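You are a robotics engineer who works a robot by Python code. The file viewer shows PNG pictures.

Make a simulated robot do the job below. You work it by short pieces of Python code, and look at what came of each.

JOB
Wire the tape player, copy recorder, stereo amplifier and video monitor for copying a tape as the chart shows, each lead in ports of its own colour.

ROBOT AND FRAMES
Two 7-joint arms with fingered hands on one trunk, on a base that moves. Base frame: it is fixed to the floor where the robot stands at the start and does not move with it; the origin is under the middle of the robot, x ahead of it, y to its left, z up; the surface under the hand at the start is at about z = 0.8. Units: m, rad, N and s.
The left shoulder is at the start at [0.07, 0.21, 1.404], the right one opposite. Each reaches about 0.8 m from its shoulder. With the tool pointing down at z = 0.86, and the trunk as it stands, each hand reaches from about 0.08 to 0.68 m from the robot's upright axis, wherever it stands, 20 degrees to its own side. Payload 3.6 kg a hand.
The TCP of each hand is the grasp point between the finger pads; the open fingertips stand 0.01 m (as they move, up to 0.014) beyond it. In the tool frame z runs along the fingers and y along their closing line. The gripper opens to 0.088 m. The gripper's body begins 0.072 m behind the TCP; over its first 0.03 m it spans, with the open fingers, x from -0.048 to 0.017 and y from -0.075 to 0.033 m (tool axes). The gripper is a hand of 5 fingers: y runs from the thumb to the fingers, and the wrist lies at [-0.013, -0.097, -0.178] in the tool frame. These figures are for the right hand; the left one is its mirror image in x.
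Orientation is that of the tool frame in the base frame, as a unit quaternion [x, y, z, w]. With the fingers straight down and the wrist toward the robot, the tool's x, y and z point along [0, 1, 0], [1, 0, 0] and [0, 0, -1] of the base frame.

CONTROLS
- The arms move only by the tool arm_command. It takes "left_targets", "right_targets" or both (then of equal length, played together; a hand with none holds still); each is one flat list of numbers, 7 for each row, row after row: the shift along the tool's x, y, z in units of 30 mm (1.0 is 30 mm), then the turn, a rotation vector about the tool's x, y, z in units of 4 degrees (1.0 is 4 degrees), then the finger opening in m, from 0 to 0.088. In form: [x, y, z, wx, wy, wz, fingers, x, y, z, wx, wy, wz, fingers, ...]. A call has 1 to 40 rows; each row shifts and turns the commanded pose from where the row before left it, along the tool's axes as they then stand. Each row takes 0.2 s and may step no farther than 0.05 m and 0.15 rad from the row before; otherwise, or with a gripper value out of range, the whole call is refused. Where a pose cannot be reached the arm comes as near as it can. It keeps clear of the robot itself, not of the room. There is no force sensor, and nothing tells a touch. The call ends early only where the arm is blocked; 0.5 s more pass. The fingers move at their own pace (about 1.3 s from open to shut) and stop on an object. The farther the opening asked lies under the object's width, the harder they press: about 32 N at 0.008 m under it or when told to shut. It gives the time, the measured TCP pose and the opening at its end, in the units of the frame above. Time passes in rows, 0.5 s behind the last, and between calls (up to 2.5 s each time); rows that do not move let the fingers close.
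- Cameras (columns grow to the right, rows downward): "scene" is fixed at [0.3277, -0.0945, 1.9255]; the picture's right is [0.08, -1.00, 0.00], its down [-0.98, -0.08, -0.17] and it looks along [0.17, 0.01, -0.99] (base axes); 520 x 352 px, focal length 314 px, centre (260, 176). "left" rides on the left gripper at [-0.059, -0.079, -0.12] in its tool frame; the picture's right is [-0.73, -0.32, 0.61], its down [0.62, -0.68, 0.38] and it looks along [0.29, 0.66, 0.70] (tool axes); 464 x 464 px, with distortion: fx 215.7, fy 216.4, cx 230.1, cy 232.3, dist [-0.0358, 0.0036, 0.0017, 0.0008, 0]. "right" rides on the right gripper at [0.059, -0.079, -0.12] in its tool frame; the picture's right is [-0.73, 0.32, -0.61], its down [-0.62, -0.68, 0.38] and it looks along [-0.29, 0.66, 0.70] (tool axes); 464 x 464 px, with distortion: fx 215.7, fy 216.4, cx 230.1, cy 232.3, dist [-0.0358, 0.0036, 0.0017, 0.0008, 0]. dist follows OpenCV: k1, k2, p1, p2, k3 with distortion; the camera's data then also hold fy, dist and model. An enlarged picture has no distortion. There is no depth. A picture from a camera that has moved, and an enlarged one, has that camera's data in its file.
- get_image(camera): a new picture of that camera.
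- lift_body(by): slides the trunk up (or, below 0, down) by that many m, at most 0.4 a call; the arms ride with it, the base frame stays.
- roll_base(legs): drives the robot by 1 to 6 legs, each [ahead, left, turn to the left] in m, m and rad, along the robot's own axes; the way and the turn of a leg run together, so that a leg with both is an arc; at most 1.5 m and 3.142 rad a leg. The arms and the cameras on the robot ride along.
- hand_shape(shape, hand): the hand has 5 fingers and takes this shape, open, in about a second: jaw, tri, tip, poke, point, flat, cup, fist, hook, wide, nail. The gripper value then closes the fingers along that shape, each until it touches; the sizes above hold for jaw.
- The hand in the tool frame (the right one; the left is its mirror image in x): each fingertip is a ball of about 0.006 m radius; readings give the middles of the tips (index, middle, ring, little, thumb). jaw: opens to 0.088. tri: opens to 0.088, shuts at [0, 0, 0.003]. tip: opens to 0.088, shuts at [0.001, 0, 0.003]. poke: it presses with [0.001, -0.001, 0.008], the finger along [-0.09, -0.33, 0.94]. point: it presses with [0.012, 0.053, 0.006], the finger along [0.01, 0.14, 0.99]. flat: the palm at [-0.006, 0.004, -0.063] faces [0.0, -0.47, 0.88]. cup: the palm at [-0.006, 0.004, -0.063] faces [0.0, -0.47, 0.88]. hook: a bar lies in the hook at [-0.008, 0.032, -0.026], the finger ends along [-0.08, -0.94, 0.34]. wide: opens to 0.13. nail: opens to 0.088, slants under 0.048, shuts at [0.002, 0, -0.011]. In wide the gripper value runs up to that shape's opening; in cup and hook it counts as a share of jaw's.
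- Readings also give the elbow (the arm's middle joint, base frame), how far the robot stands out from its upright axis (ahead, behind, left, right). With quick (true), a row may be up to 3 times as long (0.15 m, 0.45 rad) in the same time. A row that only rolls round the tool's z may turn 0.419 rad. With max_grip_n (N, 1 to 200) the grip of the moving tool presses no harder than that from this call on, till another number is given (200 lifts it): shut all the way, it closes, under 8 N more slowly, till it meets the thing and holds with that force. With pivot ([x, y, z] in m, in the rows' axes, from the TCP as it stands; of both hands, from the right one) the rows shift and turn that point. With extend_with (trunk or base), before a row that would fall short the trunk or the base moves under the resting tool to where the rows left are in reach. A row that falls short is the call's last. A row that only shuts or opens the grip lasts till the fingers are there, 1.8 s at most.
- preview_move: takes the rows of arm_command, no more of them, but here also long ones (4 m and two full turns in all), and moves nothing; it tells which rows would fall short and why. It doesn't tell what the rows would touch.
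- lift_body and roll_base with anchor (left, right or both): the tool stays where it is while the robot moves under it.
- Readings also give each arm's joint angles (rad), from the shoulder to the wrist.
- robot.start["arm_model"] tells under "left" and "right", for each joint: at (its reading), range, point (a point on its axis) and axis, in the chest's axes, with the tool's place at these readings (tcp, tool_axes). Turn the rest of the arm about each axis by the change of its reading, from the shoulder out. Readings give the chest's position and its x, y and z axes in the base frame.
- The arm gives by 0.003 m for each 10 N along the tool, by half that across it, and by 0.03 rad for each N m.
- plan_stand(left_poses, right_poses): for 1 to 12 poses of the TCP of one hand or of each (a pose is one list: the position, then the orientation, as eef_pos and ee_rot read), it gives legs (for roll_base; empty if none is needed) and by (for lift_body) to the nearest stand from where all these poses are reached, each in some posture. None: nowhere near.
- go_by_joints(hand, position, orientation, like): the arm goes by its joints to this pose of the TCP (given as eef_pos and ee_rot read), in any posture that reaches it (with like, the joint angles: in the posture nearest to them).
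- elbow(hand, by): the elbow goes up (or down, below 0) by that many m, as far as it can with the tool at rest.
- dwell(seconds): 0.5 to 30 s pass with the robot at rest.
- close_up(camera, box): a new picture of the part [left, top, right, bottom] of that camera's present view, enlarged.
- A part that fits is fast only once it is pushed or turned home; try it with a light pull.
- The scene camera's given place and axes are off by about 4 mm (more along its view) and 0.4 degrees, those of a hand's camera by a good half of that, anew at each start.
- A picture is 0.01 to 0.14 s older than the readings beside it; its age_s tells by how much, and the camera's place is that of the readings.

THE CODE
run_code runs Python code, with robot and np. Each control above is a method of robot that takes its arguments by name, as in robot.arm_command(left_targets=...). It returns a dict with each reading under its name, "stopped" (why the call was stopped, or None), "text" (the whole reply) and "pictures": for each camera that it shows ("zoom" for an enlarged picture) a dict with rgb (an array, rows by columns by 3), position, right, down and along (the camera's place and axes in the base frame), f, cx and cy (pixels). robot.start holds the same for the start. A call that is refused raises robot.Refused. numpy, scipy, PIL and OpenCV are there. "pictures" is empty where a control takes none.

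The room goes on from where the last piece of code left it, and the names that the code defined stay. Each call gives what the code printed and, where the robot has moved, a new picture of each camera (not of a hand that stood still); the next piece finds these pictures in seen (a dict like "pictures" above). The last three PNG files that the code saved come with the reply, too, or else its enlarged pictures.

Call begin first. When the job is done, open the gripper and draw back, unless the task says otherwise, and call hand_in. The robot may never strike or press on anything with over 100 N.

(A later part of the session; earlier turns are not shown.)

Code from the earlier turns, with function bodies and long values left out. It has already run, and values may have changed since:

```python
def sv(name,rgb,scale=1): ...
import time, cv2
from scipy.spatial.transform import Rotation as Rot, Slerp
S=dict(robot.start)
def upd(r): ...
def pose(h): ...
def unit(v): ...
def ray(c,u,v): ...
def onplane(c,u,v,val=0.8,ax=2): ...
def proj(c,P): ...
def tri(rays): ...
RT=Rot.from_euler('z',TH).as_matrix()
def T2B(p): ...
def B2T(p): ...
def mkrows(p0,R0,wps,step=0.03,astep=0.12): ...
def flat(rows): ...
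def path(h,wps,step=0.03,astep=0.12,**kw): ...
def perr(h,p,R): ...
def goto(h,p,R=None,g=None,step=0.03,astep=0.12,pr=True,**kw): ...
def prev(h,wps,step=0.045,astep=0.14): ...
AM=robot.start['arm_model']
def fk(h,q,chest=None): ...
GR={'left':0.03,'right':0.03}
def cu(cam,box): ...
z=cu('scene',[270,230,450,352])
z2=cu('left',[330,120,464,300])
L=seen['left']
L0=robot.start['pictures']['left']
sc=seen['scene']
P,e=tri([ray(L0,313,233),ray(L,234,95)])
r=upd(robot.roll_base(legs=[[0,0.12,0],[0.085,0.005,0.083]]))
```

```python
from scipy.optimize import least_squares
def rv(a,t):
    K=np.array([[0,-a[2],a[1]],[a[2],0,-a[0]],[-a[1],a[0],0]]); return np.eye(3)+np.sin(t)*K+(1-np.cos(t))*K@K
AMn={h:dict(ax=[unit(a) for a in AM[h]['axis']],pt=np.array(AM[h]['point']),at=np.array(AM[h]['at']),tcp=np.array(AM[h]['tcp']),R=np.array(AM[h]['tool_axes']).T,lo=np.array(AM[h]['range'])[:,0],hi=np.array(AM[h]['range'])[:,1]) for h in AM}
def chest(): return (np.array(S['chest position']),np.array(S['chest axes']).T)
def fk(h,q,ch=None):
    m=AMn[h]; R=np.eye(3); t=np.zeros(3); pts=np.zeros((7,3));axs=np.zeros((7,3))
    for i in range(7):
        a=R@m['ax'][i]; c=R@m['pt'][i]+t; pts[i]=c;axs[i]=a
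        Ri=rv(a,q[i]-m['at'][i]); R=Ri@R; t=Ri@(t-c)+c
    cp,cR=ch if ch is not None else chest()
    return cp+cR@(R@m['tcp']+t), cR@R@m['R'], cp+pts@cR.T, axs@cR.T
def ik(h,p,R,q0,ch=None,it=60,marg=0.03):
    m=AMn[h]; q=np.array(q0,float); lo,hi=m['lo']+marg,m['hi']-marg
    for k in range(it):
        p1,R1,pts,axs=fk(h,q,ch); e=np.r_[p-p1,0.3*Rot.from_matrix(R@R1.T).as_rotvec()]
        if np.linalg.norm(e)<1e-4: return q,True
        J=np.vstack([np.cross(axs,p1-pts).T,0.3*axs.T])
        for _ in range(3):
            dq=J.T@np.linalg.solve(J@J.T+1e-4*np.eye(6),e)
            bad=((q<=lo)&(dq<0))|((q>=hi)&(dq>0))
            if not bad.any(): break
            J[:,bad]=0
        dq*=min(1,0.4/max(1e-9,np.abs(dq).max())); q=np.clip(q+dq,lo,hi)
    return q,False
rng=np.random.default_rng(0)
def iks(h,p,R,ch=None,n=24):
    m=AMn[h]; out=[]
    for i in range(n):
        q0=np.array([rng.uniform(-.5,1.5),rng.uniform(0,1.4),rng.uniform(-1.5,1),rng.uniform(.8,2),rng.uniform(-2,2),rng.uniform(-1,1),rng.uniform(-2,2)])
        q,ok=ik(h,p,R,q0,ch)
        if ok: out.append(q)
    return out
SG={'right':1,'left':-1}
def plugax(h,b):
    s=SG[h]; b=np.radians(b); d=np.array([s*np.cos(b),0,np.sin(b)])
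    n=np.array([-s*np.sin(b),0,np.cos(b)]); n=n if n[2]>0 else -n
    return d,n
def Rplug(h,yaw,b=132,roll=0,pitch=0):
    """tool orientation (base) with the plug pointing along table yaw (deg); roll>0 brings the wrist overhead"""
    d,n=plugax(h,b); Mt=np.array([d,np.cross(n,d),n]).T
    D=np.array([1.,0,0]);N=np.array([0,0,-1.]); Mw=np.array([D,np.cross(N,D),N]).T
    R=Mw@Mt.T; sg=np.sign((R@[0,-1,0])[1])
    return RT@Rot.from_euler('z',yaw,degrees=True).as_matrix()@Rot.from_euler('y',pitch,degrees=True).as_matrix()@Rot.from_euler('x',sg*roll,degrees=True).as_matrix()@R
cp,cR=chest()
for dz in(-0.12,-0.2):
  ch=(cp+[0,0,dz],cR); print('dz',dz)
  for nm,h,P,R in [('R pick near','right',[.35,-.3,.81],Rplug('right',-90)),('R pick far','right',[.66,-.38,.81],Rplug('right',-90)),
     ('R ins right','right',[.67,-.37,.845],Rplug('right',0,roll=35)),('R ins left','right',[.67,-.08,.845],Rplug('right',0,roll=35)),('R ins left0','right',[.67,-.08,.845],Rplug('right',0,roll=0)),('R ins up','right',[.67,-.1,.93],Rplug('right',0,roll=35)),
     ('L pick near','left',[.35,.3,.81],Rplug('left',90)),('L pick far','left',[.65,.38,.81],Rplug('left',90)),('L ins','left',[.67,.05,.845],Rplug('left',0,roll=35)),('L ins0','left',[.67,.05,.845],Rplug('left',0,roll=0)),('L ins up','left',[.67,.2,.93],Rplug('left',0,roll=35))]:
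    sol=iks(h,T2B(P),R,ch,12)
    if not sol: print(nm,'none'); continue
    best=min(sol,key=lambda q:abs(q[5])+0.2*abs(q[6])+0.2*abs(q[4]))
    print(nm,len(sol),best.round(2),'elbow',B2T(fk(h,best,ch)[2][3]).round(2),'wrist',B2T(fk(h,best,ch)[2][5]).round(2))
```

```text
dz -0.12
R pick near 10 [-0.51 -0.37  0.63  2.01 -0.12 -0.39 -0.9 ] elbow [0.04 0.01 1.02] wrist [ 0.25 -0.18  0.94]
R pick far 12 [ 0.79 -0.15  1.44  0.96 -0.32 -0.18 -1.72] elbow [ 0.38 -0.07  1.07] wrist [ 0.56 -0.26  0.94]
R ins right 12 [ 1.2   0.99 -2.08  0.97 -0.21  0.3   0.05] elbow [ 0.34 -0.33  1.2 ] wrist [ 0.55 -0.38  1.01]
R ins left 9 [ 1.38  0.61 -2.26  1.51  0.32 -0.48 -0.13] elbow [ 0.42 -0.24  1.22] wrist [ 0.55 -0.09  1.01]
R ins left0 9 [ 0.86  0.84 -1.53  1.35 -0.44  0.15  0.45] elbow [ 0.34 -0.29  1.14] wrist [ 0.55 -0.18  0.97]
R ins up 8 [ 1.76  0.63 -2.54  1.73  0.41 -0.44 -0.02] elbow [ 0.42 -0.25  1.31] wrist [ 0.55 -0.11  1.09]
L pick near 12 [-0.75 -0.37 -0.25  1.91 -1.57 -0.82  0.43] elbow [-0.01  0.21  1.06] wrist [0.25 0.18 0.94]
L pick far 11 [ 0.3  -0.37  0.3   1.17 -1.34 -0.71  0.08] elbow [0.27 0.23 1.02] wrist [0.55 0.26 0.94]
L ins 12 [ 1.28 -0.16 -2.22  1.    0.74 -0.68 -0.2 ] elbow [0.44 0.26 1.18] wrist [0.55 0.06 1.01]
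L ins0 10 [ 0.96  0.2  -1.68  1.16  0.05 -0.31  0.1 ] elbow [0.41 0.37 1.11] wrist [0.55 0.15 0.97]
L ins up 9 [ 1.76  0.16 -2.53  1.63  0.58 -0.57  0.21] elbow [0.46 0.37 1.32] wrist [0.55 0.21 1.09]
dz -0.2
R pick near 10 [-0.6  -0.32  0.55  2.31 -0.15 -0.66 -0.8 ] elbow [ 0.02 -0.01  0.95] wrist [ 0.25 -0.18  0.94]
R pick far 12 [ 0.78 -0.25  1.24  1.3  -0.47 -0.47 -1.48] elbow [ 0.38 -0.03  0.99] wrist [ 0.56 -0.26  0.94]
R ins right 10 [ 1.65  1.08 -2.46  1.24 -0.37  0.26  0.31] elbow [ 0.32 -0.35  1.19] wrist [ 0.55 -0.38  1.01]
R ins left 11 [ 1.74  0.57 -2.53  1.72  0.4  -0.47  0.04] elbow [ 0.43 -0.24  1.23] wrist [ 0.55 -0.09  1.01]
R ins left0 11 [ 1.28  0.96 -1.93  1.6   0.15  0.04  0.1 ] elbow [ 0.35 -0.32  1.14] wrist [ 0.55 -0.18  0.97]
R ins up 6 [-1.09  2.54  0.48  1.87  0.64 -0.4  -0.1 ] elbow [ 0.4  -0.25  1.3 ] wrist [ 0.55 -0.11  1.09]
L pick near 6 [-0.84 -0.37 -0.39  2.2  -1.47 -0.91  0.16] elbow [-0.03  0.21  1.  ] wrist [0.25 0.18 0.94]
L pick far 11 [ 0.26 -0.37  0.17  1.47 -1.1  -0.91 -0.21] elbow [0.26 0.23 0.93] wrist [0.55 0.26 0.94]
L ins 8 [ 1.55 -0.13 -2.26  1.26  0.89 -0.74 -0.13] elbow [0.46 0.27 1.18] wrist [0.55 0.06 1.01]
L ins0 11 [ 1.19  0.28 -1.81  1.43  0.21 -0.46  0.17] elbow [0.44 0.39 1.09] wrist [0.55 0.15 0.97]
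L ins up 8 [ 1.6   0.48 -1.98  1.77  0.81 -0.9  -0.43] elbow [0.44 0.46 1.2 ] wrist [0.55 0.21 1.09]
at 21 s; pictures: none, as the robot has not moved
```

```python
def clear_r():
    e=B2T(S['right_elbow']); dx=max(e[0]-0.085,0); dy=max(e[1]+0.335,0)
    return min(np.hypot(dx,dy), e[1]+0.47)
class Abort(Exception): pass
def spath(h,wps,step=0.03,astep=0.12,chunk=4,**kw):
    """long move in chunks; the right elbow is watched"""
    p0,R0=pose(h); rows=mkrows(p0,R0,wps,step,astep); GR[h]=wps[-1][2]
    ck=chunk if h=='right' else 40
    for i in range(0,len(rows),ck):
        c0=clear_r()
        r=upd(robot.arm_command(**{h+'_targets':flat(rows[i:i+ck])},**kw))
        if r.get('stopped'): raise Abort(r['stopped'])
        if h=='right' and clear_r()<0.095 and clear_r()<c0-0.004 and i+ck<len(rows): raise Abort('elbow near frame/wall %s'%B2T(S['right_elbow']))
    return r
def go(h,pT,R=None,g=None,step=0.03,astep=0.12,pr=True,**kw):
    p=T2B(pT)
    if R is None: R=pose(h)[1]
    if g is None: g=GR[h]
    r=spath(h,[(p,R,g)],step,astep,**kw)
    if pr:
        e,a=perr(h,p,R); print(h,'err mm',B2T(e).round(1),'deg',B2T(a).round(2),'q',np.round(S[h+'_joint angles'],2),'elb',B2T(S[h+'_elbow']).round(2))
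    return r
go('right',[0.52,-0.13,1.0])
r=upd(robot.lift_body(by=-0.13,anchor='both')); print(B2T(S['right_elbow']),B2T(S['left_elbow']),S['chest position'],B2T(pose('right')[0]),B2T(pose('left')[0]))
go('right',[0.54,-0.2,0.95],Rplug('right',0,roll=30))
go('left',[0.45,0.28,0.97])
go('left',[0.54,0.15,0.95],Rplug('left',0,roll=30))
```

```text
right err mm [-0.6  1.8 -0.4] deg [0. 0. 0.] q [-0.19  0.3   0.02  2.11  0.23 -1.25  0.15] elb [ 0.14 -0.18  1.11]
[ 0.1534 -0.187   1.0648] [0.1892 0.6181 1.2431] [0.0853, 0.1307, 1.3576] [ 0.5204 -0.129   0.9986] [0.3322 0.3436 0.9417]
Traceback (most recent call last):
  File "code10", line 26, in <module>
    go('right',[0.54,-0.2,0.95],Rplug('right',0,roll=30))
    ~~^^^^^^^^^^^^^^^^^^^^^^^^^^^^^^^^^^^^^^^^^^^^^^^^^^^
  File "code10", line 20, in go
    r=spath(h,[(p,R,g)],step,astep,**kw)
  File "code10", line 14, in spath
    if h=='right' and clear_r()<0.095 and clear_r()<c0-0.004 and i+ck<len(rows): raise Abort('elbow near frame/wall %s'%B2T(S['right_elbow']))
                                                                                 ^^^^^^^^^^^^^^^^^^^^^^^^^^^^^^^^^^^^^^^^^^^^^^^^^^^^^^^^^^^^^
Abort: elbow near frame/wall [ 0.1496 -0.2679  1.108 ]
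at 25 s; pictures: scene, right
```

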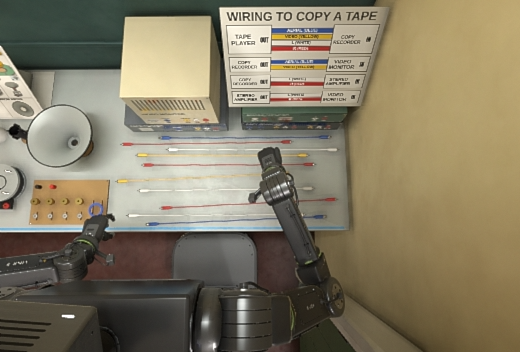

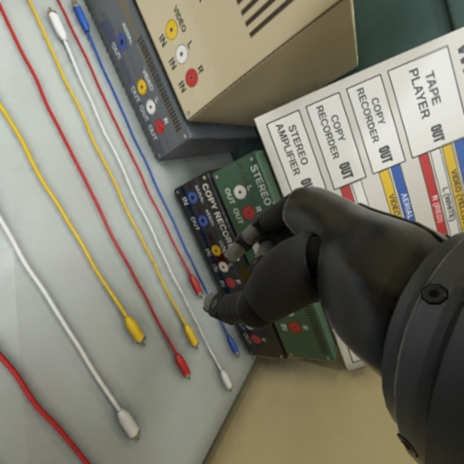

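```python
r=upd(robot.roll_base(legs=[[0.06,0.02,0]])); print(B2T([*S['robot x, y, heading'][:2],0]),B2T(pose('right')[0]),B2T(S['right_elbow']))
go('right',[0.56,-0.2,1.0],Rplug('right',0,roll=30))
go('left',[0.48,0.30,0.99])
go('left',[0.56,0.15,1.0],Rplug('left',0,roll=30))
r=upd(robot.lift_body(by=-0.06)); print(r['text'])
```

```text
[0.157  0.1445 0.    ] [ 0.5824 -0.1254  0.9888] [ 0.2145 -0.2474  1.1073]
right err mm [ 0.9 -0.  -2.6] deg [ 0.24 -0.01 -0.05] q [-0.44  1.47 -0.27  2.18  0.52 -0.45 -0.9 ] elb [ 0.24 -0.37  1.31]
left err mm [-3.   2.9  1.4] deg [ 0.23 -0.25 -0.  ] q [-0.42  0.23 -0.28  2.48 -0.14 -1.4   0.36] elb [0.12 0.42 1.07]
left err mm [ 4.6  1.5 -1.1] deg [-0.19  0.3   0.01] q [ 0.08  0.16 -0.82  2.11 -0.13 -1.41 -1.2 ] elb [0.26 0.38 1.05]
time_s: 40.3
left_eef_pos: [0.551, 0.1937, 0.9402]
left_ee_rot: [0.887, -0.07, 0.381, -0.25]
left_gripper_width: 0.0306
left_shape: tip
left_fingertips: [[-0.0008, 0.0206, 0.003], [0.0077, -0.0031, -0.039], [0.0216, -0.0064, -0.0468], [0.0315, -0.0069, -0.052], [0.0002, -0.0215, 0.0018]]
left_joint angles: [0.079, 0.157, -0.822, 2.114, -0.127, -1.412, -1.204]
left_elbow: [0.2326, 0.4023, 0.9918]
right_eef_pos: [0.5748, -0.1549, 0.9388]
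right_ee_rot: [-0.139, 0.878, -0.219, 0.403]
right_gripper_width: 0.031
right_shape: tip
right_fingertips: [[0.0006, 0.0205, 0.003], [-0.0066, -0.0029, -0.0399], [-0.0206, -0.0059, -0.0464], [-0.0307, -0.0068, -0.0513], [-0.0012, -0.0225, 0.0022]]
right_joint angles: [-0.456, 1.464, -0.246, 2.183, 0.524, -0.452, -0.916]
right_elbow: [0.2599, -0.3487, 1.2496]
trunk travel left (down, up): [-0.833, 0.107]
robot x, y, heading: [0.145, 0.1565, 0.09]
stands out: [0.423, 0.267, 0.309, 0.586]
chest position: [0.1437, 0.1536, 1.2972]
chest axes: [[0.9963, 0.0863, -0.0016], [-0.0862, 0.9963, 0.0015], [0.0017, -0.0013, 1.0]]
at 40 s; pictures: scene, right, left
```

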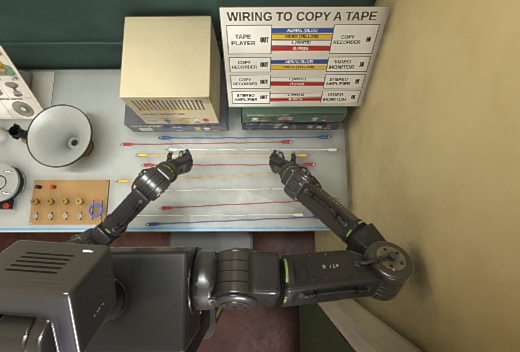

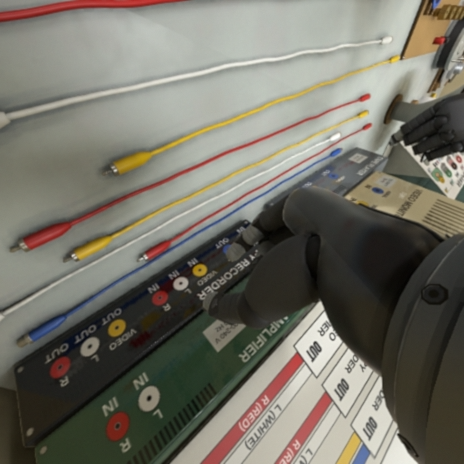

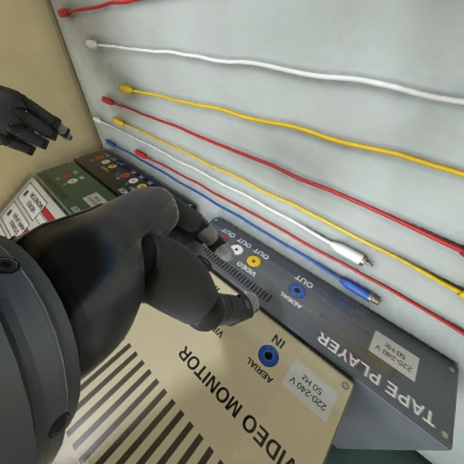

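```python
def rect(c,O,U,V,ur,vr,res):
    """sample the plane O+u*U+v*V (table frame) ; returns image with rows along v, columns along u"""
    us=np.arange(ur[0],ur[1],res);vs=np.arange(vr[0],vr[1],res)
    uu,vv=np.meshgrid(us,vs); P=np.array(O)+uu[...,None]*np.array(U)+vv[...,None]*np.array(V)
    px=proj(c,P.reshape(-1,3)@RT.T).reshape(len(vs),len(us),2).astype('float32')
    return cv2.remap(np.ascontiguousarray(c['rgb']),px[...,0],px[...,1],cv2.INTER_CUBIC)
a=rect(seen['right'],[0.686,0.0,1.0],[0,-1,0],[0,0,-1],(0,0.48),(0,0.21),0.0005)
b=rect(seen['left'],[0.682,0.42,1.0],[0,-1,0],[0,0,-1],(0,0.48),(0,0.21),0.0005)
sv('a.png',np.vstack([a,b]))
a=rect(robot.start['pictures']['right'],[0.686,0.0,1.0],[0,-1,0],[0,0,-1],(0,0.48),(0,0.21),0.0005)
b=rect(robot.start['pictures']['left'],[0.682,0.42,1.0],[0,-1,0],[0,0,-1],(0,0.48),(0,0.21),0.0005)
sv('b.png',np.vstack([a,b]))
z=cu('right',[45,310,135,400]); sv('c.png',z['rgb'],1.5)
```

```text
at 40 s; pictures: a.png, b.png, c.png
```

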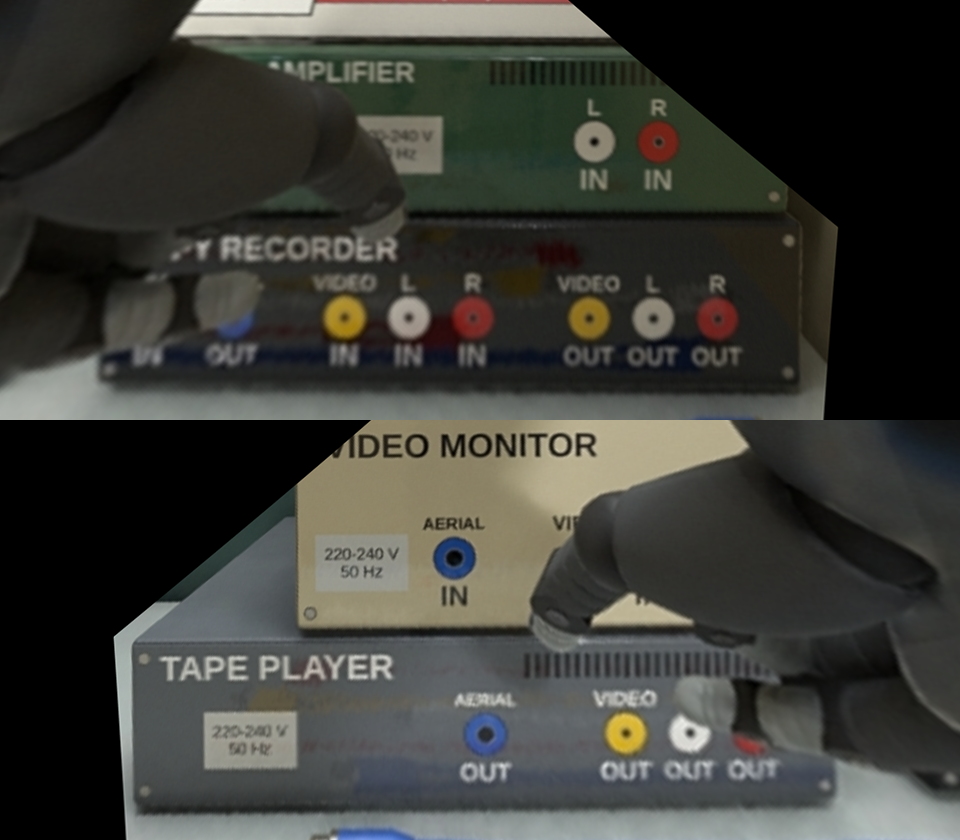

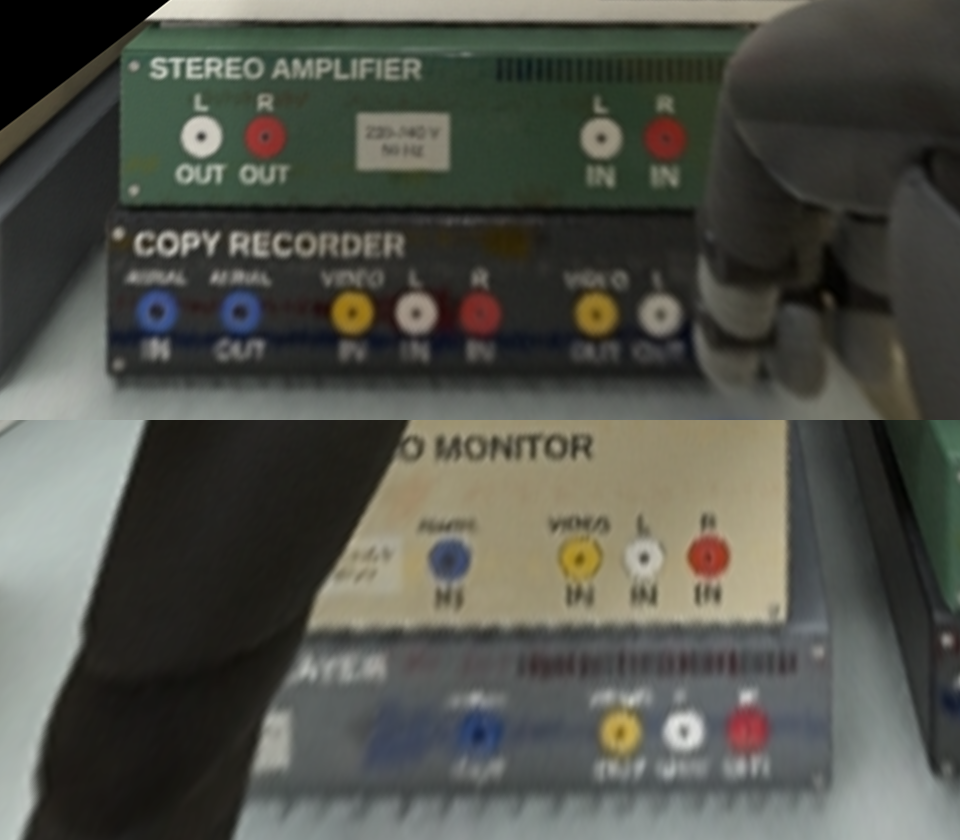

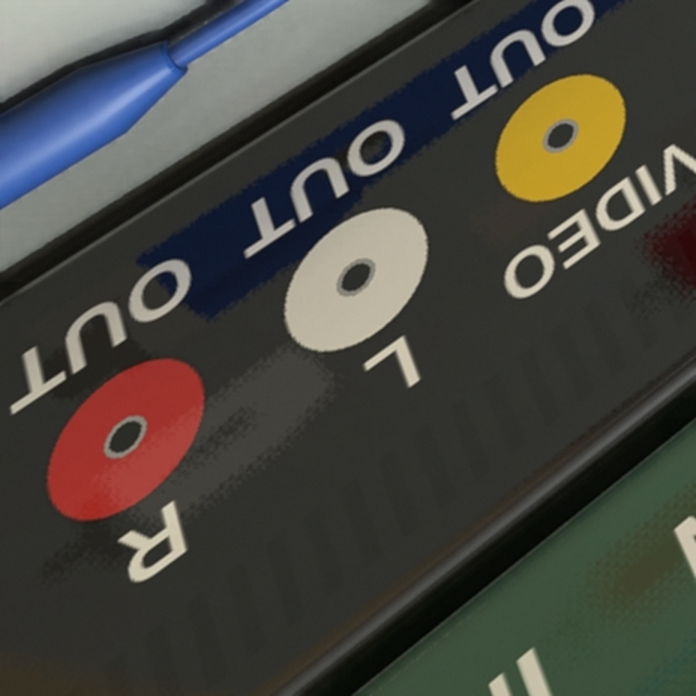

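```python
from scipy import ndimage as ndi
PORT={'recAi':[.686,-.076,.842],'recAo':[.686,-.118,.842],'recVi':[.686,-.174,.842],'recLi':[.686,-.206,.842],'recRi':[.686,-.238,.842],'recVo':[.686,-.296,.842],'recLo':[.686,-.328,.842],'recRo':[.686,-.360,.842],
'ampLo':[.686,-.099,.930],'ampRo':[.686,-.131,.930],'ampLi':[.686,-.299,.930],'ampRi':[.686,-.331,.930],
'tapA':[.682,.179,.843],'tapV':[.682,.108,.843],'tapL':[.682,.076,.843],'tapR':[.682,.044,.843],
'monA':[.682,.194,.931],'monV':[.682,.130,.931],'monL':[.682,.098,.931],'monR':[.682,.066,.931]}
PORT={k:np.array(v) for k,v in PORT.items()}
def camfull(cam): return robot.get_image(camera=cam)['pictures'][cam]
def zoom_at(cam,full,PT,half_m,minbox=78):
    P=T2B(PT); q=P-full['position']; zc=q@full['along']
    if zc<0.02: return None
    if np.hypot(q@full['right'],q@full['down'])/zc>1.6: return None
    H,W=full['rgb'].shape[:2]; u,v=proj(full,P)
    if not(6<u<W-6 and 6<v<H-6): return None
    ex=max(np.abs(proj(full,P+half_m*np.array(a))-[u,v]).max() for a in(full['right'],full['down'],full['along']))
    s=min(max(minbox/2,ex),H/2-1); u=np.clip(u,s,W-s); v=np.clip(v,s,H-s)
    return cu(cam,[u-s,v-s,u+s,v+s])
def find_disc(z,PT,search=0.009,R0=0.0105,dbg=None,minin=0.55):
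    res=0.0001; Hs=search+R0+0.004
    im=rect(z,PT,[0,-1,0],[0,0,-1],(-Hs,Hs),(-Hs,Hs),res).astype('float32'); im=cv2.GaussianBlur(im,(0,0),1.5)
    gx=cv2.Sobel(im,cv2.CV_32F,1,0)/8; gy=cv2.Sobel(im,cv2.CV_32F,0,1)/8
    g=np.sqrt((gx**2+gy**2).sum(2)); gs=np.minimum(g,np.percentile(g,96))
    r=R0/res; k=int(r+8); yy,xx=np.mgrid[-k:k+1,-k:k+1]; ring=np.exp(-(np.hypot(xx,yy)-r)**2/18).astype('float32')
    m=cv2.matchTemplate(gs,ring-ring.mean(),cv2.TM_CCORR); j,i=np.unravel_index(m.argmax(),m.shape); c=np.array([i+k,j+k],float)
    th=np.linspace(0,2*np.pi,180,endpoint=False); rr=np.arange(r-12,r+12,0.5)
    for it in range(2):
        X=c[0]+np.outer(np.cos(th),rr);Y=c[1]+np.outer(np.sin(th),rr)
        pr=ndi.map_coordinates(g,[Y,X],order=1); jj=pr.argmax(1); w=np.clip(pr-0.6*pr.max(1,keepdims=True),0,None)*(np.abs(np.arange(len(rr))[None]-jj[:,None])<10)
        re=(w*rr).sum(1)/(w.sum(1)+1e-9); pts=c+re[:,None]*np.c_[np.cos(th),np.sin(th)]
        def f(x):
            d=pts-x[:2]; a=np.arctan2(d[:,1],d[:,0]); return np.hypot(*d.T)-x[2]-x[3]*np.cos(2*a)-x[4]*np.sin(2*a)
        s=least_squares(lambda x:np.r_[f(x),0.5*x[3:]],np.r_[c,r,0,0],loss='cauchy',f_scale=0.7); c=s.x[:2]
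    inl=(np.abs(f(s.x))<1.5).mean()
    if dbg is not None:
        d=np.clip(im,0,255).astype('uint8').copy(); cv2.circle(d,tuple(int(round(v)) for v in c),int(s.x[2]),(0,255,0) if inl>minin else (255,0,255),1); dbg.append(cv2.resize(d,(160,160),interpolation=cv2.INTER_AREA))
    if inl<minin or abs(s.x[2]*res-R0)>0.0008: return None
    P=PT+np.array([0,-1,0])*(c[0]*res-Hs)+np.array([0,0,-1])*(c[1]*res-Hs)
    return P,s.x[2]*res,inl
VIEWS=[]
def survey(h,names=None,dbg=None,corr=None):
    full=camfull(h); p,R=pose(h); v=dict(h=h,p=p,R=R,q=np.array(S[h+'_joint angles']),cam={k:full[k] for k in('position','right','down','along')},obs={})
    for n in (names or PORT):
        d=T2B(PORT[n])-full['position']
        if np.linalg.norm(d)>0.42 or unit(d)@RT[:,0]<0.3: continue
        z=zoom_at(h,full,PORT[n],0.022)
        if z is None: continue
        o=find_disc(z,PORT[n],dbg=dbg,minin=0.8)
        if o is None: continue
        q=T2B(o[0])-z['position']; v['obs'][n]=(np.array([q@z['right'],q@z['down'],q@z['along']])/np.linalg.norm(q),o[0],o[1])
    VIEWS.append(v); return v
def mosaic(ims,n=8):
    ims=list(ims)
    while len(ims)%n: ims.append(np.zeros_like(ims[0]))
    return np.vstack([np.hstack(ims[i:i+n]) for i in range(0,len(ims),n)])
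t=time.time(); dbg=[]
for h in('right','left'):
    v=survey(h,dbg=dbg)
    for n,o in v['obs'].items(): print(h,n,o[1],round(o[2]*1000,2))
    c=v['cam']; print(v['R'].T@(c['position']-v['p']),v['R'].T@c['right'],v['R'].T@c['along'])
sv('a.png',mosaic(dbg)); print(time.time()-t)
```

```text
right recVi [ 0.686  -0.1721  0.8424] 10.1
right recLi [ 0.686  -0.2042  0.8424] 10.11
right recRi [ 0.686  -0.2361  0.8422] 10.07
right recVo [ 0.686  -0.2942  0.8418] 10.07
right recLo [ 0.686  -0.3262  0.8417] 10.14
right recRo [ 0.686  -0.3582  0.8415] 10.07
right ampLi [ 0.686  -0.2969  0.9298] 10.11
right ampRi [ 0.686  -0.3288  0.9297] 10.05
[ 0.0602 -0.0795 -0.1205] [-0.7252  0.321  -0.6092] [-0.2922  0.6577  0.6943]
left tapA [0.682  0.178  0.8432] 10.04
left tapV [0.682  0.108  0.8439] 10.02
left monA [0.682  0.1934 0.9311] 10.59
[-0.0586 -0.0803 -0.1206] [-0.7252 -0.3221  0.6085] [0.2914 0.6574 0.695 ]
13.99238395690918
at 40 s; pictures: a.png
```

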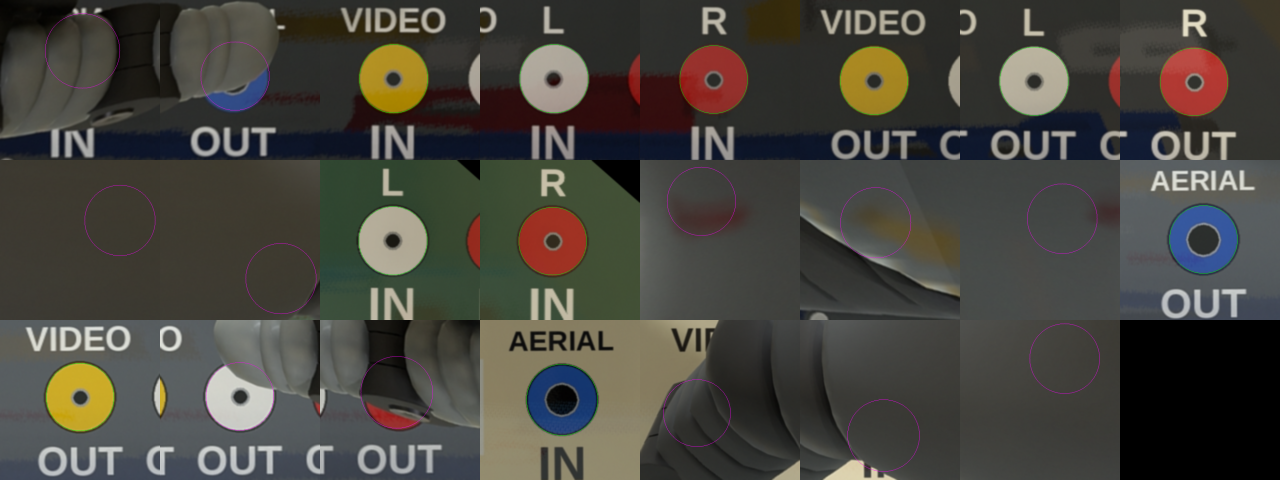

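```python
HP=np.array([[0,-0.035,-0.025,.011],[0,-0.05,-0.06,.016],[-0.005,-0.055,-0.09,.022],[0,0.028,-0.018,.009],[0.003,0.032,-0.04,.01],[0.005,0.015,-0.075,.014],
[-0.012,0.025,-0.04,.009],[-0.026,0.022,-0.045,.009],[-0.039,0.018,-0.052,.009],[-0.036,0.005,-0.085,.013],[-0.013,-0.06,-0.13,.04],[-0.013,-0.097,-0.178,.06],[0.062,-0.085,-0.127,.026]])
HN='th1 th2 th3 ix1 ix2 ix3 mid ring lit palm cuff wrist cam'.split()
def hpts(h,p,R):
    P=HP[:,:3]*[SG[h],1,1]; return (p+P@R.T)@RT, HP[:,3]
def envd(P):
    x,y,z=P.T
    def box(lo,hi):
        d=np.maximum(np.array(lo)-P,P-np.array(hi)); return np.linalg.norm(np.maximum(d,0),axis=1)+np.minimum(d.max(1),0)
    return dict(table=box([.317,-.447,.75],[1.2,1.5,.805]),left=box([.680,.0,.8],[1.1,.36,1.11]),right=box([.684,-.40,.8],[1.1,-.045,.975]),chart=box([.70,-.45,.975],[1.1,-.01,1.3]),wall=y+.47,
      horn=np.maximum(np.hypot(x-.62,y-.53)-.115,z-.96),board=box([.33,.445,.8],[.51,.75,.84]),frame=box([-1,-1,0],[.085,-.335,2]))
def clearance(h,p,R,other=True):
    P,r=hpts(h,p,R); best=(9,'')
    for k,d in envd(P).items():
        i=np.argmin(d-r)
        if d[i]-r[i]<best[0]: best=(float(d[i]-r[i]),k+':'+HN[i])
    if other:
        o='left' if h=='right' else 'right'; po,Ro=pose(o); Q,s=hpts(o,po,Ro); e=B2T(S[o+'_elbow'])
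        Q=np.vstack([Q,B2T(po)]+[Q[11]+(e-Q[11])*t for t in(.25,.5,.75,1)]); s=np.r_[s,.02,.045,.045,.05,.07]
        P2=np.vstack([P,B2T(p)]); r2=np.r_[r,.02]
        D=np.linalg.norm(P2[:,None]-Q[None],axis=2)-r2[:,None]-s[None]
        if D.min()<best[0]: best=(float(D.min()),'other hand')
    return best
def chk(h,wps):
    p,R=pose(h); best=(9,'')
    for wp in wps:
        p1,R1=wp[:2]; w=Rot.from_matrix(R.T@R1).as_rotvec()
        for t in np.linspace(0.1,1,10): best=min(best,clearance(h,p+t*(p1-p),R@Rot.from_rotvec(t*w).as_matrix()))
        p,R=p1,R1
    return best
def gos(h,pT,R=None,g=None,minc=0.012,**kw):
    if R is None: R=pose(h)[1]
    c=chk(h,[(T2B(pT),R)])
    if c[0]<minc: raise Abort('clearance %s'%(c,))
    return go(h,pT,R,g,**kw)
gos('left',[0.53,0.27,0.95],Rplug('left',0,roll=10)); print(len(survey('left')['obs']))
for P,yaw,roll,pit in [([.60,-.13,.89],0,10,0),([.60,-.02,.90],0,25,0),([.60,.03,.96],25,10,0),([.56,0.0,.89],-15,0,0),([.58,-.05,.96],-45,10,0),([.55,-.12,.90],-70,0,0),([.60,-.24,.90],-10,40,0)]:
    gos('right',P,Rplug('right',yaw,roll=roll,pitch=pit)); v=survey('right'); print(list(v['obs']), v['R'].T@(v['cam']['position']-v['p']))
```

```text
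left err mm [-2.8  2.   1.9] deg [-0.28 -0.02  0.16] q [-0.25  0.67 -0.43  2.39  0.41 -0.92 -1.16] elb [0.18 0.53 1.05]
3
right err mm [ 0.2 -0.1  0.8] deg [ 0.12 -0.12 -0.13] q [ 0.01  1.17 -0.66  1.93  1.05 -0.3  -1.4 ] elb [ 0.25 -0.34  1.16]
['recAi', 'recAo', 'recVi', 'recLi', 'recRi', 'ampRo', 'tapV', 'tapL', 'tapR'] [ 0.0583 -0.0785 -0.1209]
right err mm [-0.3  1.8 -1.8] deg [-0.36 -0.02  0.18] q [ 0.05  0.71 -0.63  2.1   0.33 -0.96 -1.15] elb [ 0.26 -0.25  1.06]
['recAi', 'recAo', 'recVi', 'ampLo'] [ 0.0603 -0.0803 -0.1223]
right err mm [ 2.2 -2.5 -0.5] deg [-0.12 -0.02 -0.1 ] q [ 0.3   0.9  -0.73  2.09  1.18 -0.78 -1.64] elb [ 0.31 -0.29  1.11]
['tapA', 'tapV', 'tapL', 'tapR', 'monV'] [ 0.0584 -0.0764 -0.122 ]
right err mm [-2.9  1.6  1.2] deg [ 0.21  0.09 -0.14] q [-0.34  0.53 -0.37  2.15  0.26 -0.61 -0.99] elb [ 0.16 -0.21  1.04]
['recAi', 'recAo', 'ampLo', 'tapA', 'tapV', 'tapL', 'tapR'] [ 0.0586 -0.0797 -0.1194]
right err mm [0.2 0.7 1.1] deg [-0.08  0.28  0.07] q [-0.21  0.19 -0.3   2.31 -0.26 -1.25 -0.78] elb [ 0.19 -0.12  1.  ]
['recAi', 'recAo', 'recVi', 'recLi', 'recRi', 'recVo', 'ampLi', 'ampRi', 'tapA', 'tapV', 'tapL', 'tapR', 'monA', 'monV', 'monL', 'monR'] [ 0.0592 -0.0794 -0.1201]
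right err mm [ 1.3 -2.1 -1.6] deg [ 0.09 -0.15  0.2 ] q [-0.39  0.22 -0.22  2.16 -0.62 -1.01 -0.16] elb [ 0.14 -0.13  1.01]
['recAi', 'recAo', 'recVi', 'recLi', 'recRi', 'ampRi', 'tapR', 'monR'] [ 0.0606 -0.0804 -0.1212]
right err mm [-0.4  2.5 -0.6] deg [-0.07 -0.02 -0.04] q [-0.1   1.16 -0.46  1.99  0.44 -0.77 -1.07] elb [ 0.24 -0.34  1.16]
['recRi', 'recVo', 'recLo', 'recRo', 'ampLi', 'ampRi', 'tapL', 'tapR', 'monR'] [ 0.059  -0.0804 -0.121 ]
at 58 s; pictures: scene, right, left, 192_zoom.png, 193_zoom.png, 194_zoom.png
```

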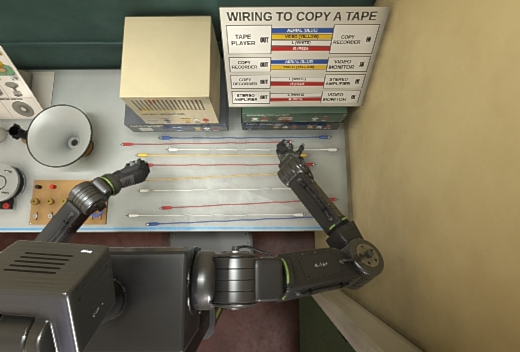

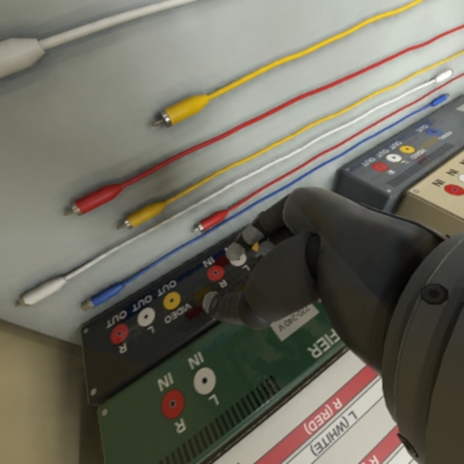

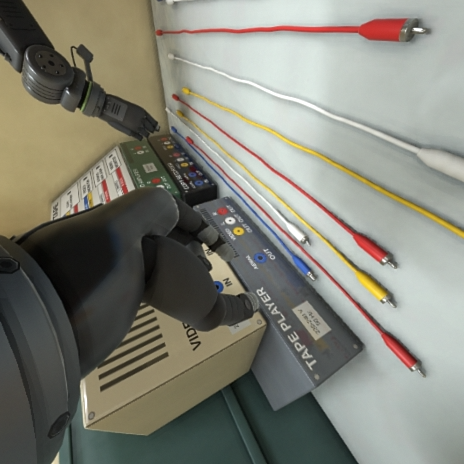

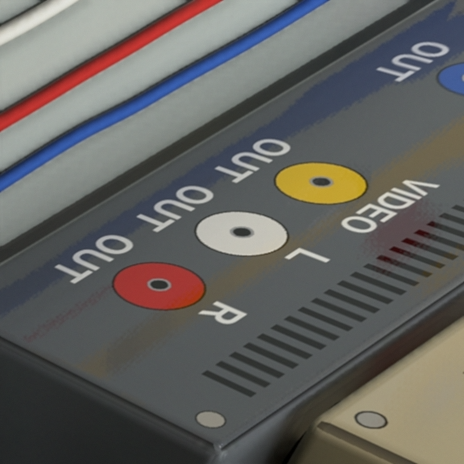

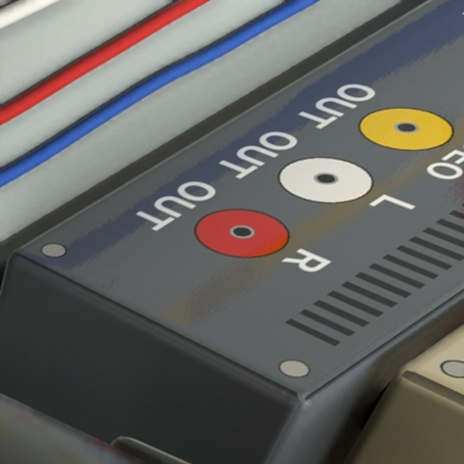

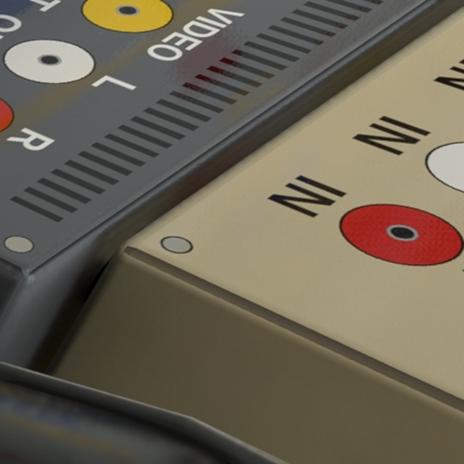

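```python
for P,yaw,roll,pit in [([.60,.14,.89],0,10,0),([.60,.04,.90],0,25,0),([.60,0.0,.97],-20,10,0),([.57,-0.02,.89],10,0,0),([.58,.05,.96],45,10,0),([.55,.14,.90],70,0,0),([.60,.10,.97],10,35,0)]:
    gos('left',P,Rplug('left',yaw,roll=roll,pitch=pit)); v=survey('left'); print(list(v['obs']), v['R'].T@(v['cam']['position']-v['p']))
def orth(M):
    u,s,vt=np.linalg.svd(M); return u@vt
def camR(c): return orth(np.array([c['right'],c['down'],c['along']]).T)
def BA(sp,sr):
    names=list(PORT); V=[v for v in VIEWS if len(v['obs'])>=3]
    def unpack(x): return x[:60].reshape(20,3),x[60:72].reshape(2,6),x[72:].reshape(-1,6)
    def f(x,split=False):
        Pp,M,D=unpack(x); res=[]
        for i,v in enumerate(V):
            m=M[0 if v['h']=='left' else 1]; Rc=camR(v['cam']); o=v['cam']['position']+Rc@m[:3]+D[i,:3]; Rc=Rot.from_rotvec(D[i,3:]).as_matrix()@Rc@Rot.from_rotvec(m[3:]).as_matrix()
            for n,ob in v['obs'].items():
                q=Rc.T@(T2B(Pp[names.index(n)])-o); res.append((q-ob[0]*(q@ob[0]))/0.00008)
        res=np.concatenate(res)
        if split: return res
        return np.r_[res,(M[:,:3]/0.003).ravel(),(M[:,3:]/0.005).ravel(),(D[:,:3]/sp).ravel(),(D[:,3:]/sr).ravel()]
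    x0=np.r_[np.array([PORT[n] for n in names]).ravel(),np.zeros(12+6*len(V))]
    s=least_squares(f,x0,x_scale=0.001,loss='soft_l1',f_scale=2.0); Pp,M,D=unpack(s.x)
    print('rms mm',np.sqrt((f(s.x,True)**2).mean()*1.5)*0.08,'D pos mm',D[:,:3].std(0)*1000,'D rot deg',np.degrees(D[:,3:].std(0))); print(M[:,:3]*1000,np.degrees(M[:,3:]))
    return dict(zip(names,Pp)),M,D
A=BA(0.00001,0.00002); B=BA(0.001,0.002)
for n in PORT: print(n,A[0][n],B[0][n])
sv('a.png',np.zeros((8,8,3)))
```

```text
left err mm [-0.8  0.1 -3.3] deg [ 0.01 -0.   -0.21] q [ 0.03  0.21 -0.68  1.91  0.17 -0.91 -1.21] elb [0.25 0.4  0.99]
['recAi', 'recAo', 'tapA', 'tapV', 'tapL', 'monA'] [-0.0572 -0.0795 -0.121 ]
left err mm [ 2.2 -0.7 -0.9] deg [0.3  0.08 0.1 ] q [ 0.29 -0.04 -1.    1.66 -0.16 -1.2  -0.96] elb [0.32 0.32 1.01]
['recRi', 'tapA', 'tapV', 'tapL', 'tapR', 'monV', 'monL', 'monR'] [-0.0604 -0.0798 -0.1208]
left err mm [-0.9 -0.8  3. ] deg [-0.19 -0.32  0.1 ] q [ 0.41  0.06 -0.95  1.82  0.38 -1.09 -1.22] elb [0.36 0.35 1.02]
['recAi', 'recAo', 'recVi', 'recLi', 'ampLo', 'ampRo', 'tapL', 'tapR', 'monL', 'monR'] [-0.0602 -0.079  -0.1201]
left err mm [-2.2  2.7 -0.5] deg [-0.07  0.08  0.  ] q [ 0.1  -0.1  -0.99  1.61 -0.4  -0.81 -0.56] elb [0.27 0.3  1.  ]
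['recAi', 'recAo', 'recVi', 'recLi', 'recRi', 'tapV', 'tapL', 'tapR', 'monR'] [-0.0595 -0.0767 -0.1192]
left err mm [ 0.7 -2.8 -0.5] deg [ 0.06 -0.03 -0.12] q [ 1.64 -0.38 -2.29  1.65  0.83 -1.42  1.2 ] elb [0.5  0.22 1.3 ]
['recAi', 'recAo', 'recVi', 'recLi', 'recRi', 'ampLo', 'ampRo', 'tapA', 'tapV', 'tapL', 'tapR', 'monA', 'monR'] [-0.0593 -0.0803 -0.1224]
left err mm [ 26.7 -74.6  49.9] deg [  4.54   7.63 -21.15] q [ 1.65 -0.41 -2.36  1.66  0.86 -1.42  1.33] elb [0.5  0.22 1.3 ]
['recAi', 'recAo', 'recVi', 'recLi', 'ampLo', 'ampRo', 'tapA', 'tapV', 'tapL', 'tapR', 'monA', 'monL'] [-0.0596 -0.079  -0.1217]
left err mm [-0.  -1.8 -0.9] deg [-0.41 -0.01 -0.18] q [ 1.61 -0.03 -2.17  1.85  0.72 -1.24  0.33] elb [0.53 0.32 1.29]
['recAi', 'recAo', 'recVi', 'ampRo', 'tapA', 'tapV', 'tapL', 'tapR', 'monA', 'monL'] [-0.0582 -0.0783 -0.1211]
rms mm 0.517315334508218 D pos mm [0.0109 0.0498 0.0565] D rot deg [0.0004 0.001  0.0008]
[[ 1.7504 -1.5137  2.3352]
 [-2.5365  0.2689  1.0967]] [[-0.3965  0.4323  0.317 ]
 [ 0.2792 -0.2133 -0.1645]]
rms mm 0.02727499418714217 D pos mm [0.7104 0.6936 0.5595] D rot deg [0.0392 0.0401 0.0284]
[[ 0.4153  0.0264  1.0092]
 [-1.3338  0.6692  0.2305]] [[-0.0332  0.2916  0.1457]
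 [ 0.0899 -0.2042 -0.2353]]
recAi [ 0.6867 -0.0755  0.839 ] [ 0.6856 -0.0762  0.8415]
recAo [ 0.6871 -0.1175  0.8387] [ 0.6857 -0.1181  0.8415]
recVi [ 0.6874 -0.1736  0.8383] [ 0.6859 -0.1739  0.8414]
recLi [ 0.6876 -0.2057  0.8383] [ 0.6859 -0.2059  0.8415]
recRi [ 0.6881 -0.2377  0.8379] [ 0.686  -0.2378  0.8414]
recVo [ 0.6882 -0.2964  0.838 ] [ 0.6861 -0.2958  0.8414]
recLo [ 0.6718 -0.3234  0.8486] [ 0.6864 -0.3278  0.8412]
recRo [ 0.6753 -0.355   0.8464] [ 0.6864 -0.3598  0.8412]
ampLo [ 0.6871 -0.0977  0.9269] [ 0.6857 -0.0982  0.9293]
ampRo [ 0.6869 -0.1298  0.9268] [ 0.6858 -0.1301  0.9293]
ampLi [ 0.6881 -0.2983  0.9265] [ 0.6862 -0.2979  0.9292]
ampRi [ 0.6885 -0.3306  0.9263] [ 0.6864 -0.3298  0.9292]
tapA [0.6805 0.1799 0.8403] [0.6808 0.179  0.8415]
tapV [0.6815 0.11   0.8399] [0.6813 0.1091 0.8415]
tapL [0.6817 0.078  0.8398] [0.6815 0.0772 0.8415]
tapR [0.682  0.0461 0.8397] [0.6817 0.0453 0.8415]
monA [0.6814 0.195  0.9285] [0.6808 0.1939 0.9294]
monV [0.6795 0.1295 0.9281] [0.6813 0.129  0.9293]
monL [0.681  0.0974 0.928 ] [0.6815 0.0971 0.9293]
monR [0.6818 0.0657 0.9276] [0.6816 0.0651 0.9293]
at 69 s; pictures: scene, left, a.png
```

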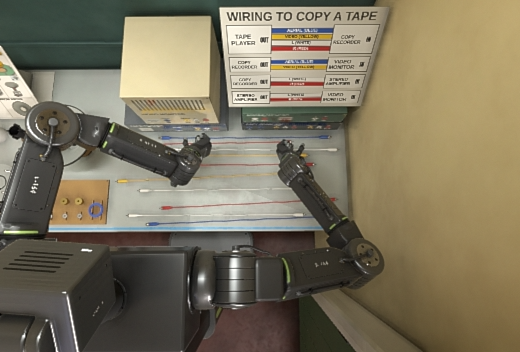

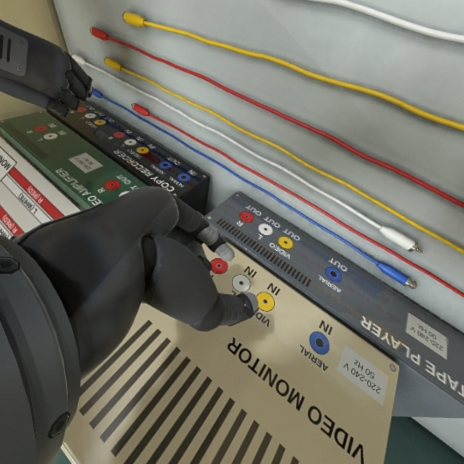

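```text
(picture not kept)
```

```python
def BA2():
    names=list(PORT); V=[v for v in VIEWS if len(v['obs'])>=3]
    pairs=[('recVi','recLi'),('recLi','recRi'),('recVo','recLo'),('recLo','recRo'),('ampLo','ampRo'),('ampLi','ampRi'),('tapV','tapL'),('tapL','tapR'),('monV','monL'),('monL','monR')]
    def unpack(x): return x[:60].reshape(20,3),x[60:72].reshape(2,6),x[72:].reshape(-1,6)
    def f(x):
        Pp,M,D=unpack(x); res=[]
        for i,v in enumerate(V):
            m=M[0 if v['h']=='left' else 1]; Rc=camR(v['cam']); o=v['cam']['position']+Rc@m[:3]+D[i,:3]; Rc=Rot.from_rotvec(D[i,3:]).as_matrix()@Rc@Rot.from_rotvec(m[3:]).as_matrix()
            for n,ob in v['obs'].items():
                q=Rc.T@(T2B(Pp[names.index(n)])-o); res.append((q-ob[0]*(q@ob[0]))/0.00004)
        sp=[(np.linalg.norm(Pp[names.index(a)]-Pp[names.index(b)])-0.032)/0.00005 for a,b in pairs]
        return np.r_[np.concatenate(res),sp,(M[:,:3]/0.002).ravel(),(M[:,3:]/0.004).ravel(),(D[:,:3]/0.0007).ravel(),(D[:,3:]/0.0007).ravel()]
    x0=np.r_[np.array([B[0][n] for n in names]).ravel(),B[1].ravel(),B[2].ravel()]
    s=least_squares(f,x0,x_scale=0.001,loss='soft_l1',f_scale=2.0); Pp,M,D=unpack(s.x)
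    print('D pos mm',D[:,:3].std(0)*1000,'D rot deg',np.degrees(D[:,3:].std(0))); print(M[:,:3]*1000,np.degrees(M[:,3:]))
    return dict(zip(names,Pp)),M,D
C=BA2(); PORT={k:v.copy() for k,v in C[0].items()}; MC={'left':C[1][0],'right':C[1][1]}
print({k:list(v.round(4)) for k,v in PORT.items()}.__repr__().replace('np.float64',''))
MOUNT={}
mir=np.diag([-1,1,1.])
mp=np.mean([(v['R'].T@(v['cam']['position']-v['p']))*[SG[v['h']],1,1] for v in VIEWS],0); print(mp)
mp=np.array([0.0593,-0.0793,-0.1204])
for h in('left','right'):
    Rm=orth(np.mean([v['R'].T@camR(v['cam']) for v in VIEWS if v['h']==h],0))
    print(h,'rot scatter deg',np.degrees(np.std([Rot.from_matrix(Rm.T@v['R'].T@camR(v['cam'])).as_rotvec() for v in VIEWS if v['h']==h],0)))
    MOUNT[h]=(mp*[SG[h],1,1]+Rm@MC[h][:3], Rm@Rot.from_rotvec(MC[h][3:]).as_matrix()); print(MOUNT[h])
class Cam:
    """one resting pose of a hand camera, corrected"""
    def __init__(s,h):
        s.h=h; s.full=camfull(h); Rc=camR(s.full); s.o=s.full['position']+Rc@MC[h][:3]; s.R=Rc@Rot.from_rotvec(MC[h][3:]).as_matrix()
        p,R=pose(h); s.o=0.5*(s.o+p+(s.R@MOUNT[h][1].T)@MOUNT[h][0]); s.o0=s.o.copy(); s.R0=s.R.copy(); s.n=0
    def fix(s,c):
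        c=dict(c); c.update(position=s.o,right=s.R[:,0],down=s.R[:,1],along=s.R[:,2]); return c
    def img(s): return s.fix(s.full)
    def zoom(s,PT,half,minbox=78):
        z=zoom_at(s.h,s.img(),PT,half,minbox); return None if z is None else s.fix(z)
    def tool(s):
        R=s.R@MOUNT[s.h][1].T; return s.o-R@MOUNT[s.h][0],R
    def locate(s,names=None,maxn=5,dbg=None,pr=False):
        obs={}; cand=[]
        for n in(names or PORT):
            d=T2B(PORT[n])-s.o
            if np.linalg.norm(d)>0.45 or unit(d)@RT[:,0]<0.25 or n in USED: continue
            u,v=proj(s.img(),T2B(PORT[n])).astype(int)
            if d@s.R[:,2]<0.02 or not(8<u<456 and 8<v<456) or HMASK[s.h][v,u]: continue
            cand.append((np.linalg.norm(d),n))
        for _,n in sorted(cand):
            z=s.zoom(PORT[n],0.02)
            if z is None: continue
            o=find_disc(z,PORT[n],search=0.004,R0=0.0102,dbg=dbg,minin=0.6)
            if o is not None: obs[n]=unit(s.R.T@(T2B(o[0])-s.o))
            if len(obs)>=maxn: break
        def f(x):
            Rc=Rot.from_rotvec(x[3:]).as_matrix()@s.R0; r=[]
            for n,b in obs.items():
                q=Rc.T@(T2B(PORT[n])-s.o0-x[:3]); r.append((q-b*(q@b))/0.00006)
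            return np.r_[np.ravel(r),x[:3]/0.0006,x[3:]/0.0008]
        x=least_squares(f,np.zeros(6),x_scale=0.001,loss='soft_l1',f_scale=2).x; s.o=s.o0+x[:3]; s.R=Rot.from_rotvec(x[3:]).as_matrix()@s.R0; s.n=len(obs)
        if pr: print(s.h,'located by',list(obs),'shift mm',(x[:3]*1000).round(2),'res',np.abs(f(x)[:-6]).max(initial=0).round(1))
        return s
USED=set()
m=np.zeros((464,464),'uint8'); cv2.fillPoly(m,[np.array([(464,235),(400,215),(305,186),(283,200),(262,232),(246,280),(244,325),(265,328),(322,300),(345,345),(382,375),(385,420),(405,464),(464,464)])],1)
HMASK={'right':m,'left':m[:,::-1]}
cr=Cam('right').locate(pr=True); cl=Cam('left').locate(pr=True)
for c in(cr,cl): print(B2T(c.tool()[0]),B2T(pose(c.h)[0]))
a=rect(cr.img(),[0.70,0.0,0.807],[0,-1,0],[-1,0,0],(0,0.45),(0,0.25),0.0005)
b=rect(cl.img(),[0.70,0.0,0.807],[0,-1,0],[-1,0,0],(0,0.45),(0,0.25),0.0005)
sv('a.png',np.vstack([a,b]))
```

```text
D pos mm [0.7751 0.7043 0.6293] D rot deg [0.034  0.0206 0.0235]
[[ 0.6422 -0.1638  0.7865]
 [-1.7086  0.8176  0.1296]] [[-0.0772  0.3227  0.1155]
 [ 0.1443 -0.1932 -0.2654]]
{'recAi': [(0.6859), (-0.0762), (0.841)], 'recAo': [(0.6861), (-0.1182), (0.841)], 'recVi': [(0.6863), (-0.1741), (0.8409)], 'recLi': [(0.6863), (-0.2062), (0.841)], 'recRi': [(0.6865), (-0.2381), (0.8409)], 'recVo': [(0.6866), (-0.2962), (0.8409)], 'recLo': [(0.6867), (-0.3282), (0.8409)], 'recRo': [(0.6868), (-0.3602), (0.8409)], 'ampLo': [(0.686), (-0.0982), (0.929)], 'ampRo': [(0.6861), (-0.1302), (0.929)], 'ampLi': [(0.6868), (-0.2983), (0.9289)], 'ampRi': [(0.687), (-0.3303), (0.9289)], 'tapA': [(0.6809), (0.1795), (0.841)], 'tapV': [(0.6814), (0.1094), (0.841)], 'tapL': [(0.6816), (0.0774), (0.841)], 'tapR': [(0.6819), (0.0455), (0.841)], 'monA': [(0.6808), (0.1944), (0.929)],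 'monV': [(0.6814), (0.1294), (0.929)], 'monL': [(0.6816), (0.0974), (0.929)], 'monR': [(0.6818), (0.0653), (0.929)]}
[ 0.0592 -0.079  -0.1208]
left rot scatter deg [0.0423 0.0766 0.0661]
(array([-0.0596, -0.0789, -0.1195]), array([[-0.7259,  0.6252,  0.2866],
       [-0.3283, -0.6812,  0.6544],
       [ 0.6044,  0.381 ,  0.6997]]))
right rot scatter deg [0.0611 0.0865 0.1152]
(array([ 0.06  , -0.0803, -0.119 ]), array([[-0.7241, -0.6275, -0.2864],
       [ 0.3275, -0.6782,  0.6579],
       [-0.607 ,  0.3826,  0.6965]]))
right located by ['ampLi', 'ampRi', 'recRi', 'recVo', 'recLi'] shift mm [-0.67 -0.17 -0.18] res 0.9
left located by ['monV', 'monL', 'monR', 'monA', 'tapV'] shift mm [0.16 0.58 0.4 ] res 0.9
[ 0.5999 -0.2384  0.9   ] [ 0.6015 -0.2382  0.8996]
[0.6004 0.0981 0.9697] [0.6    0.0982 0.9691]
at 69 s; pictures: a.png
```

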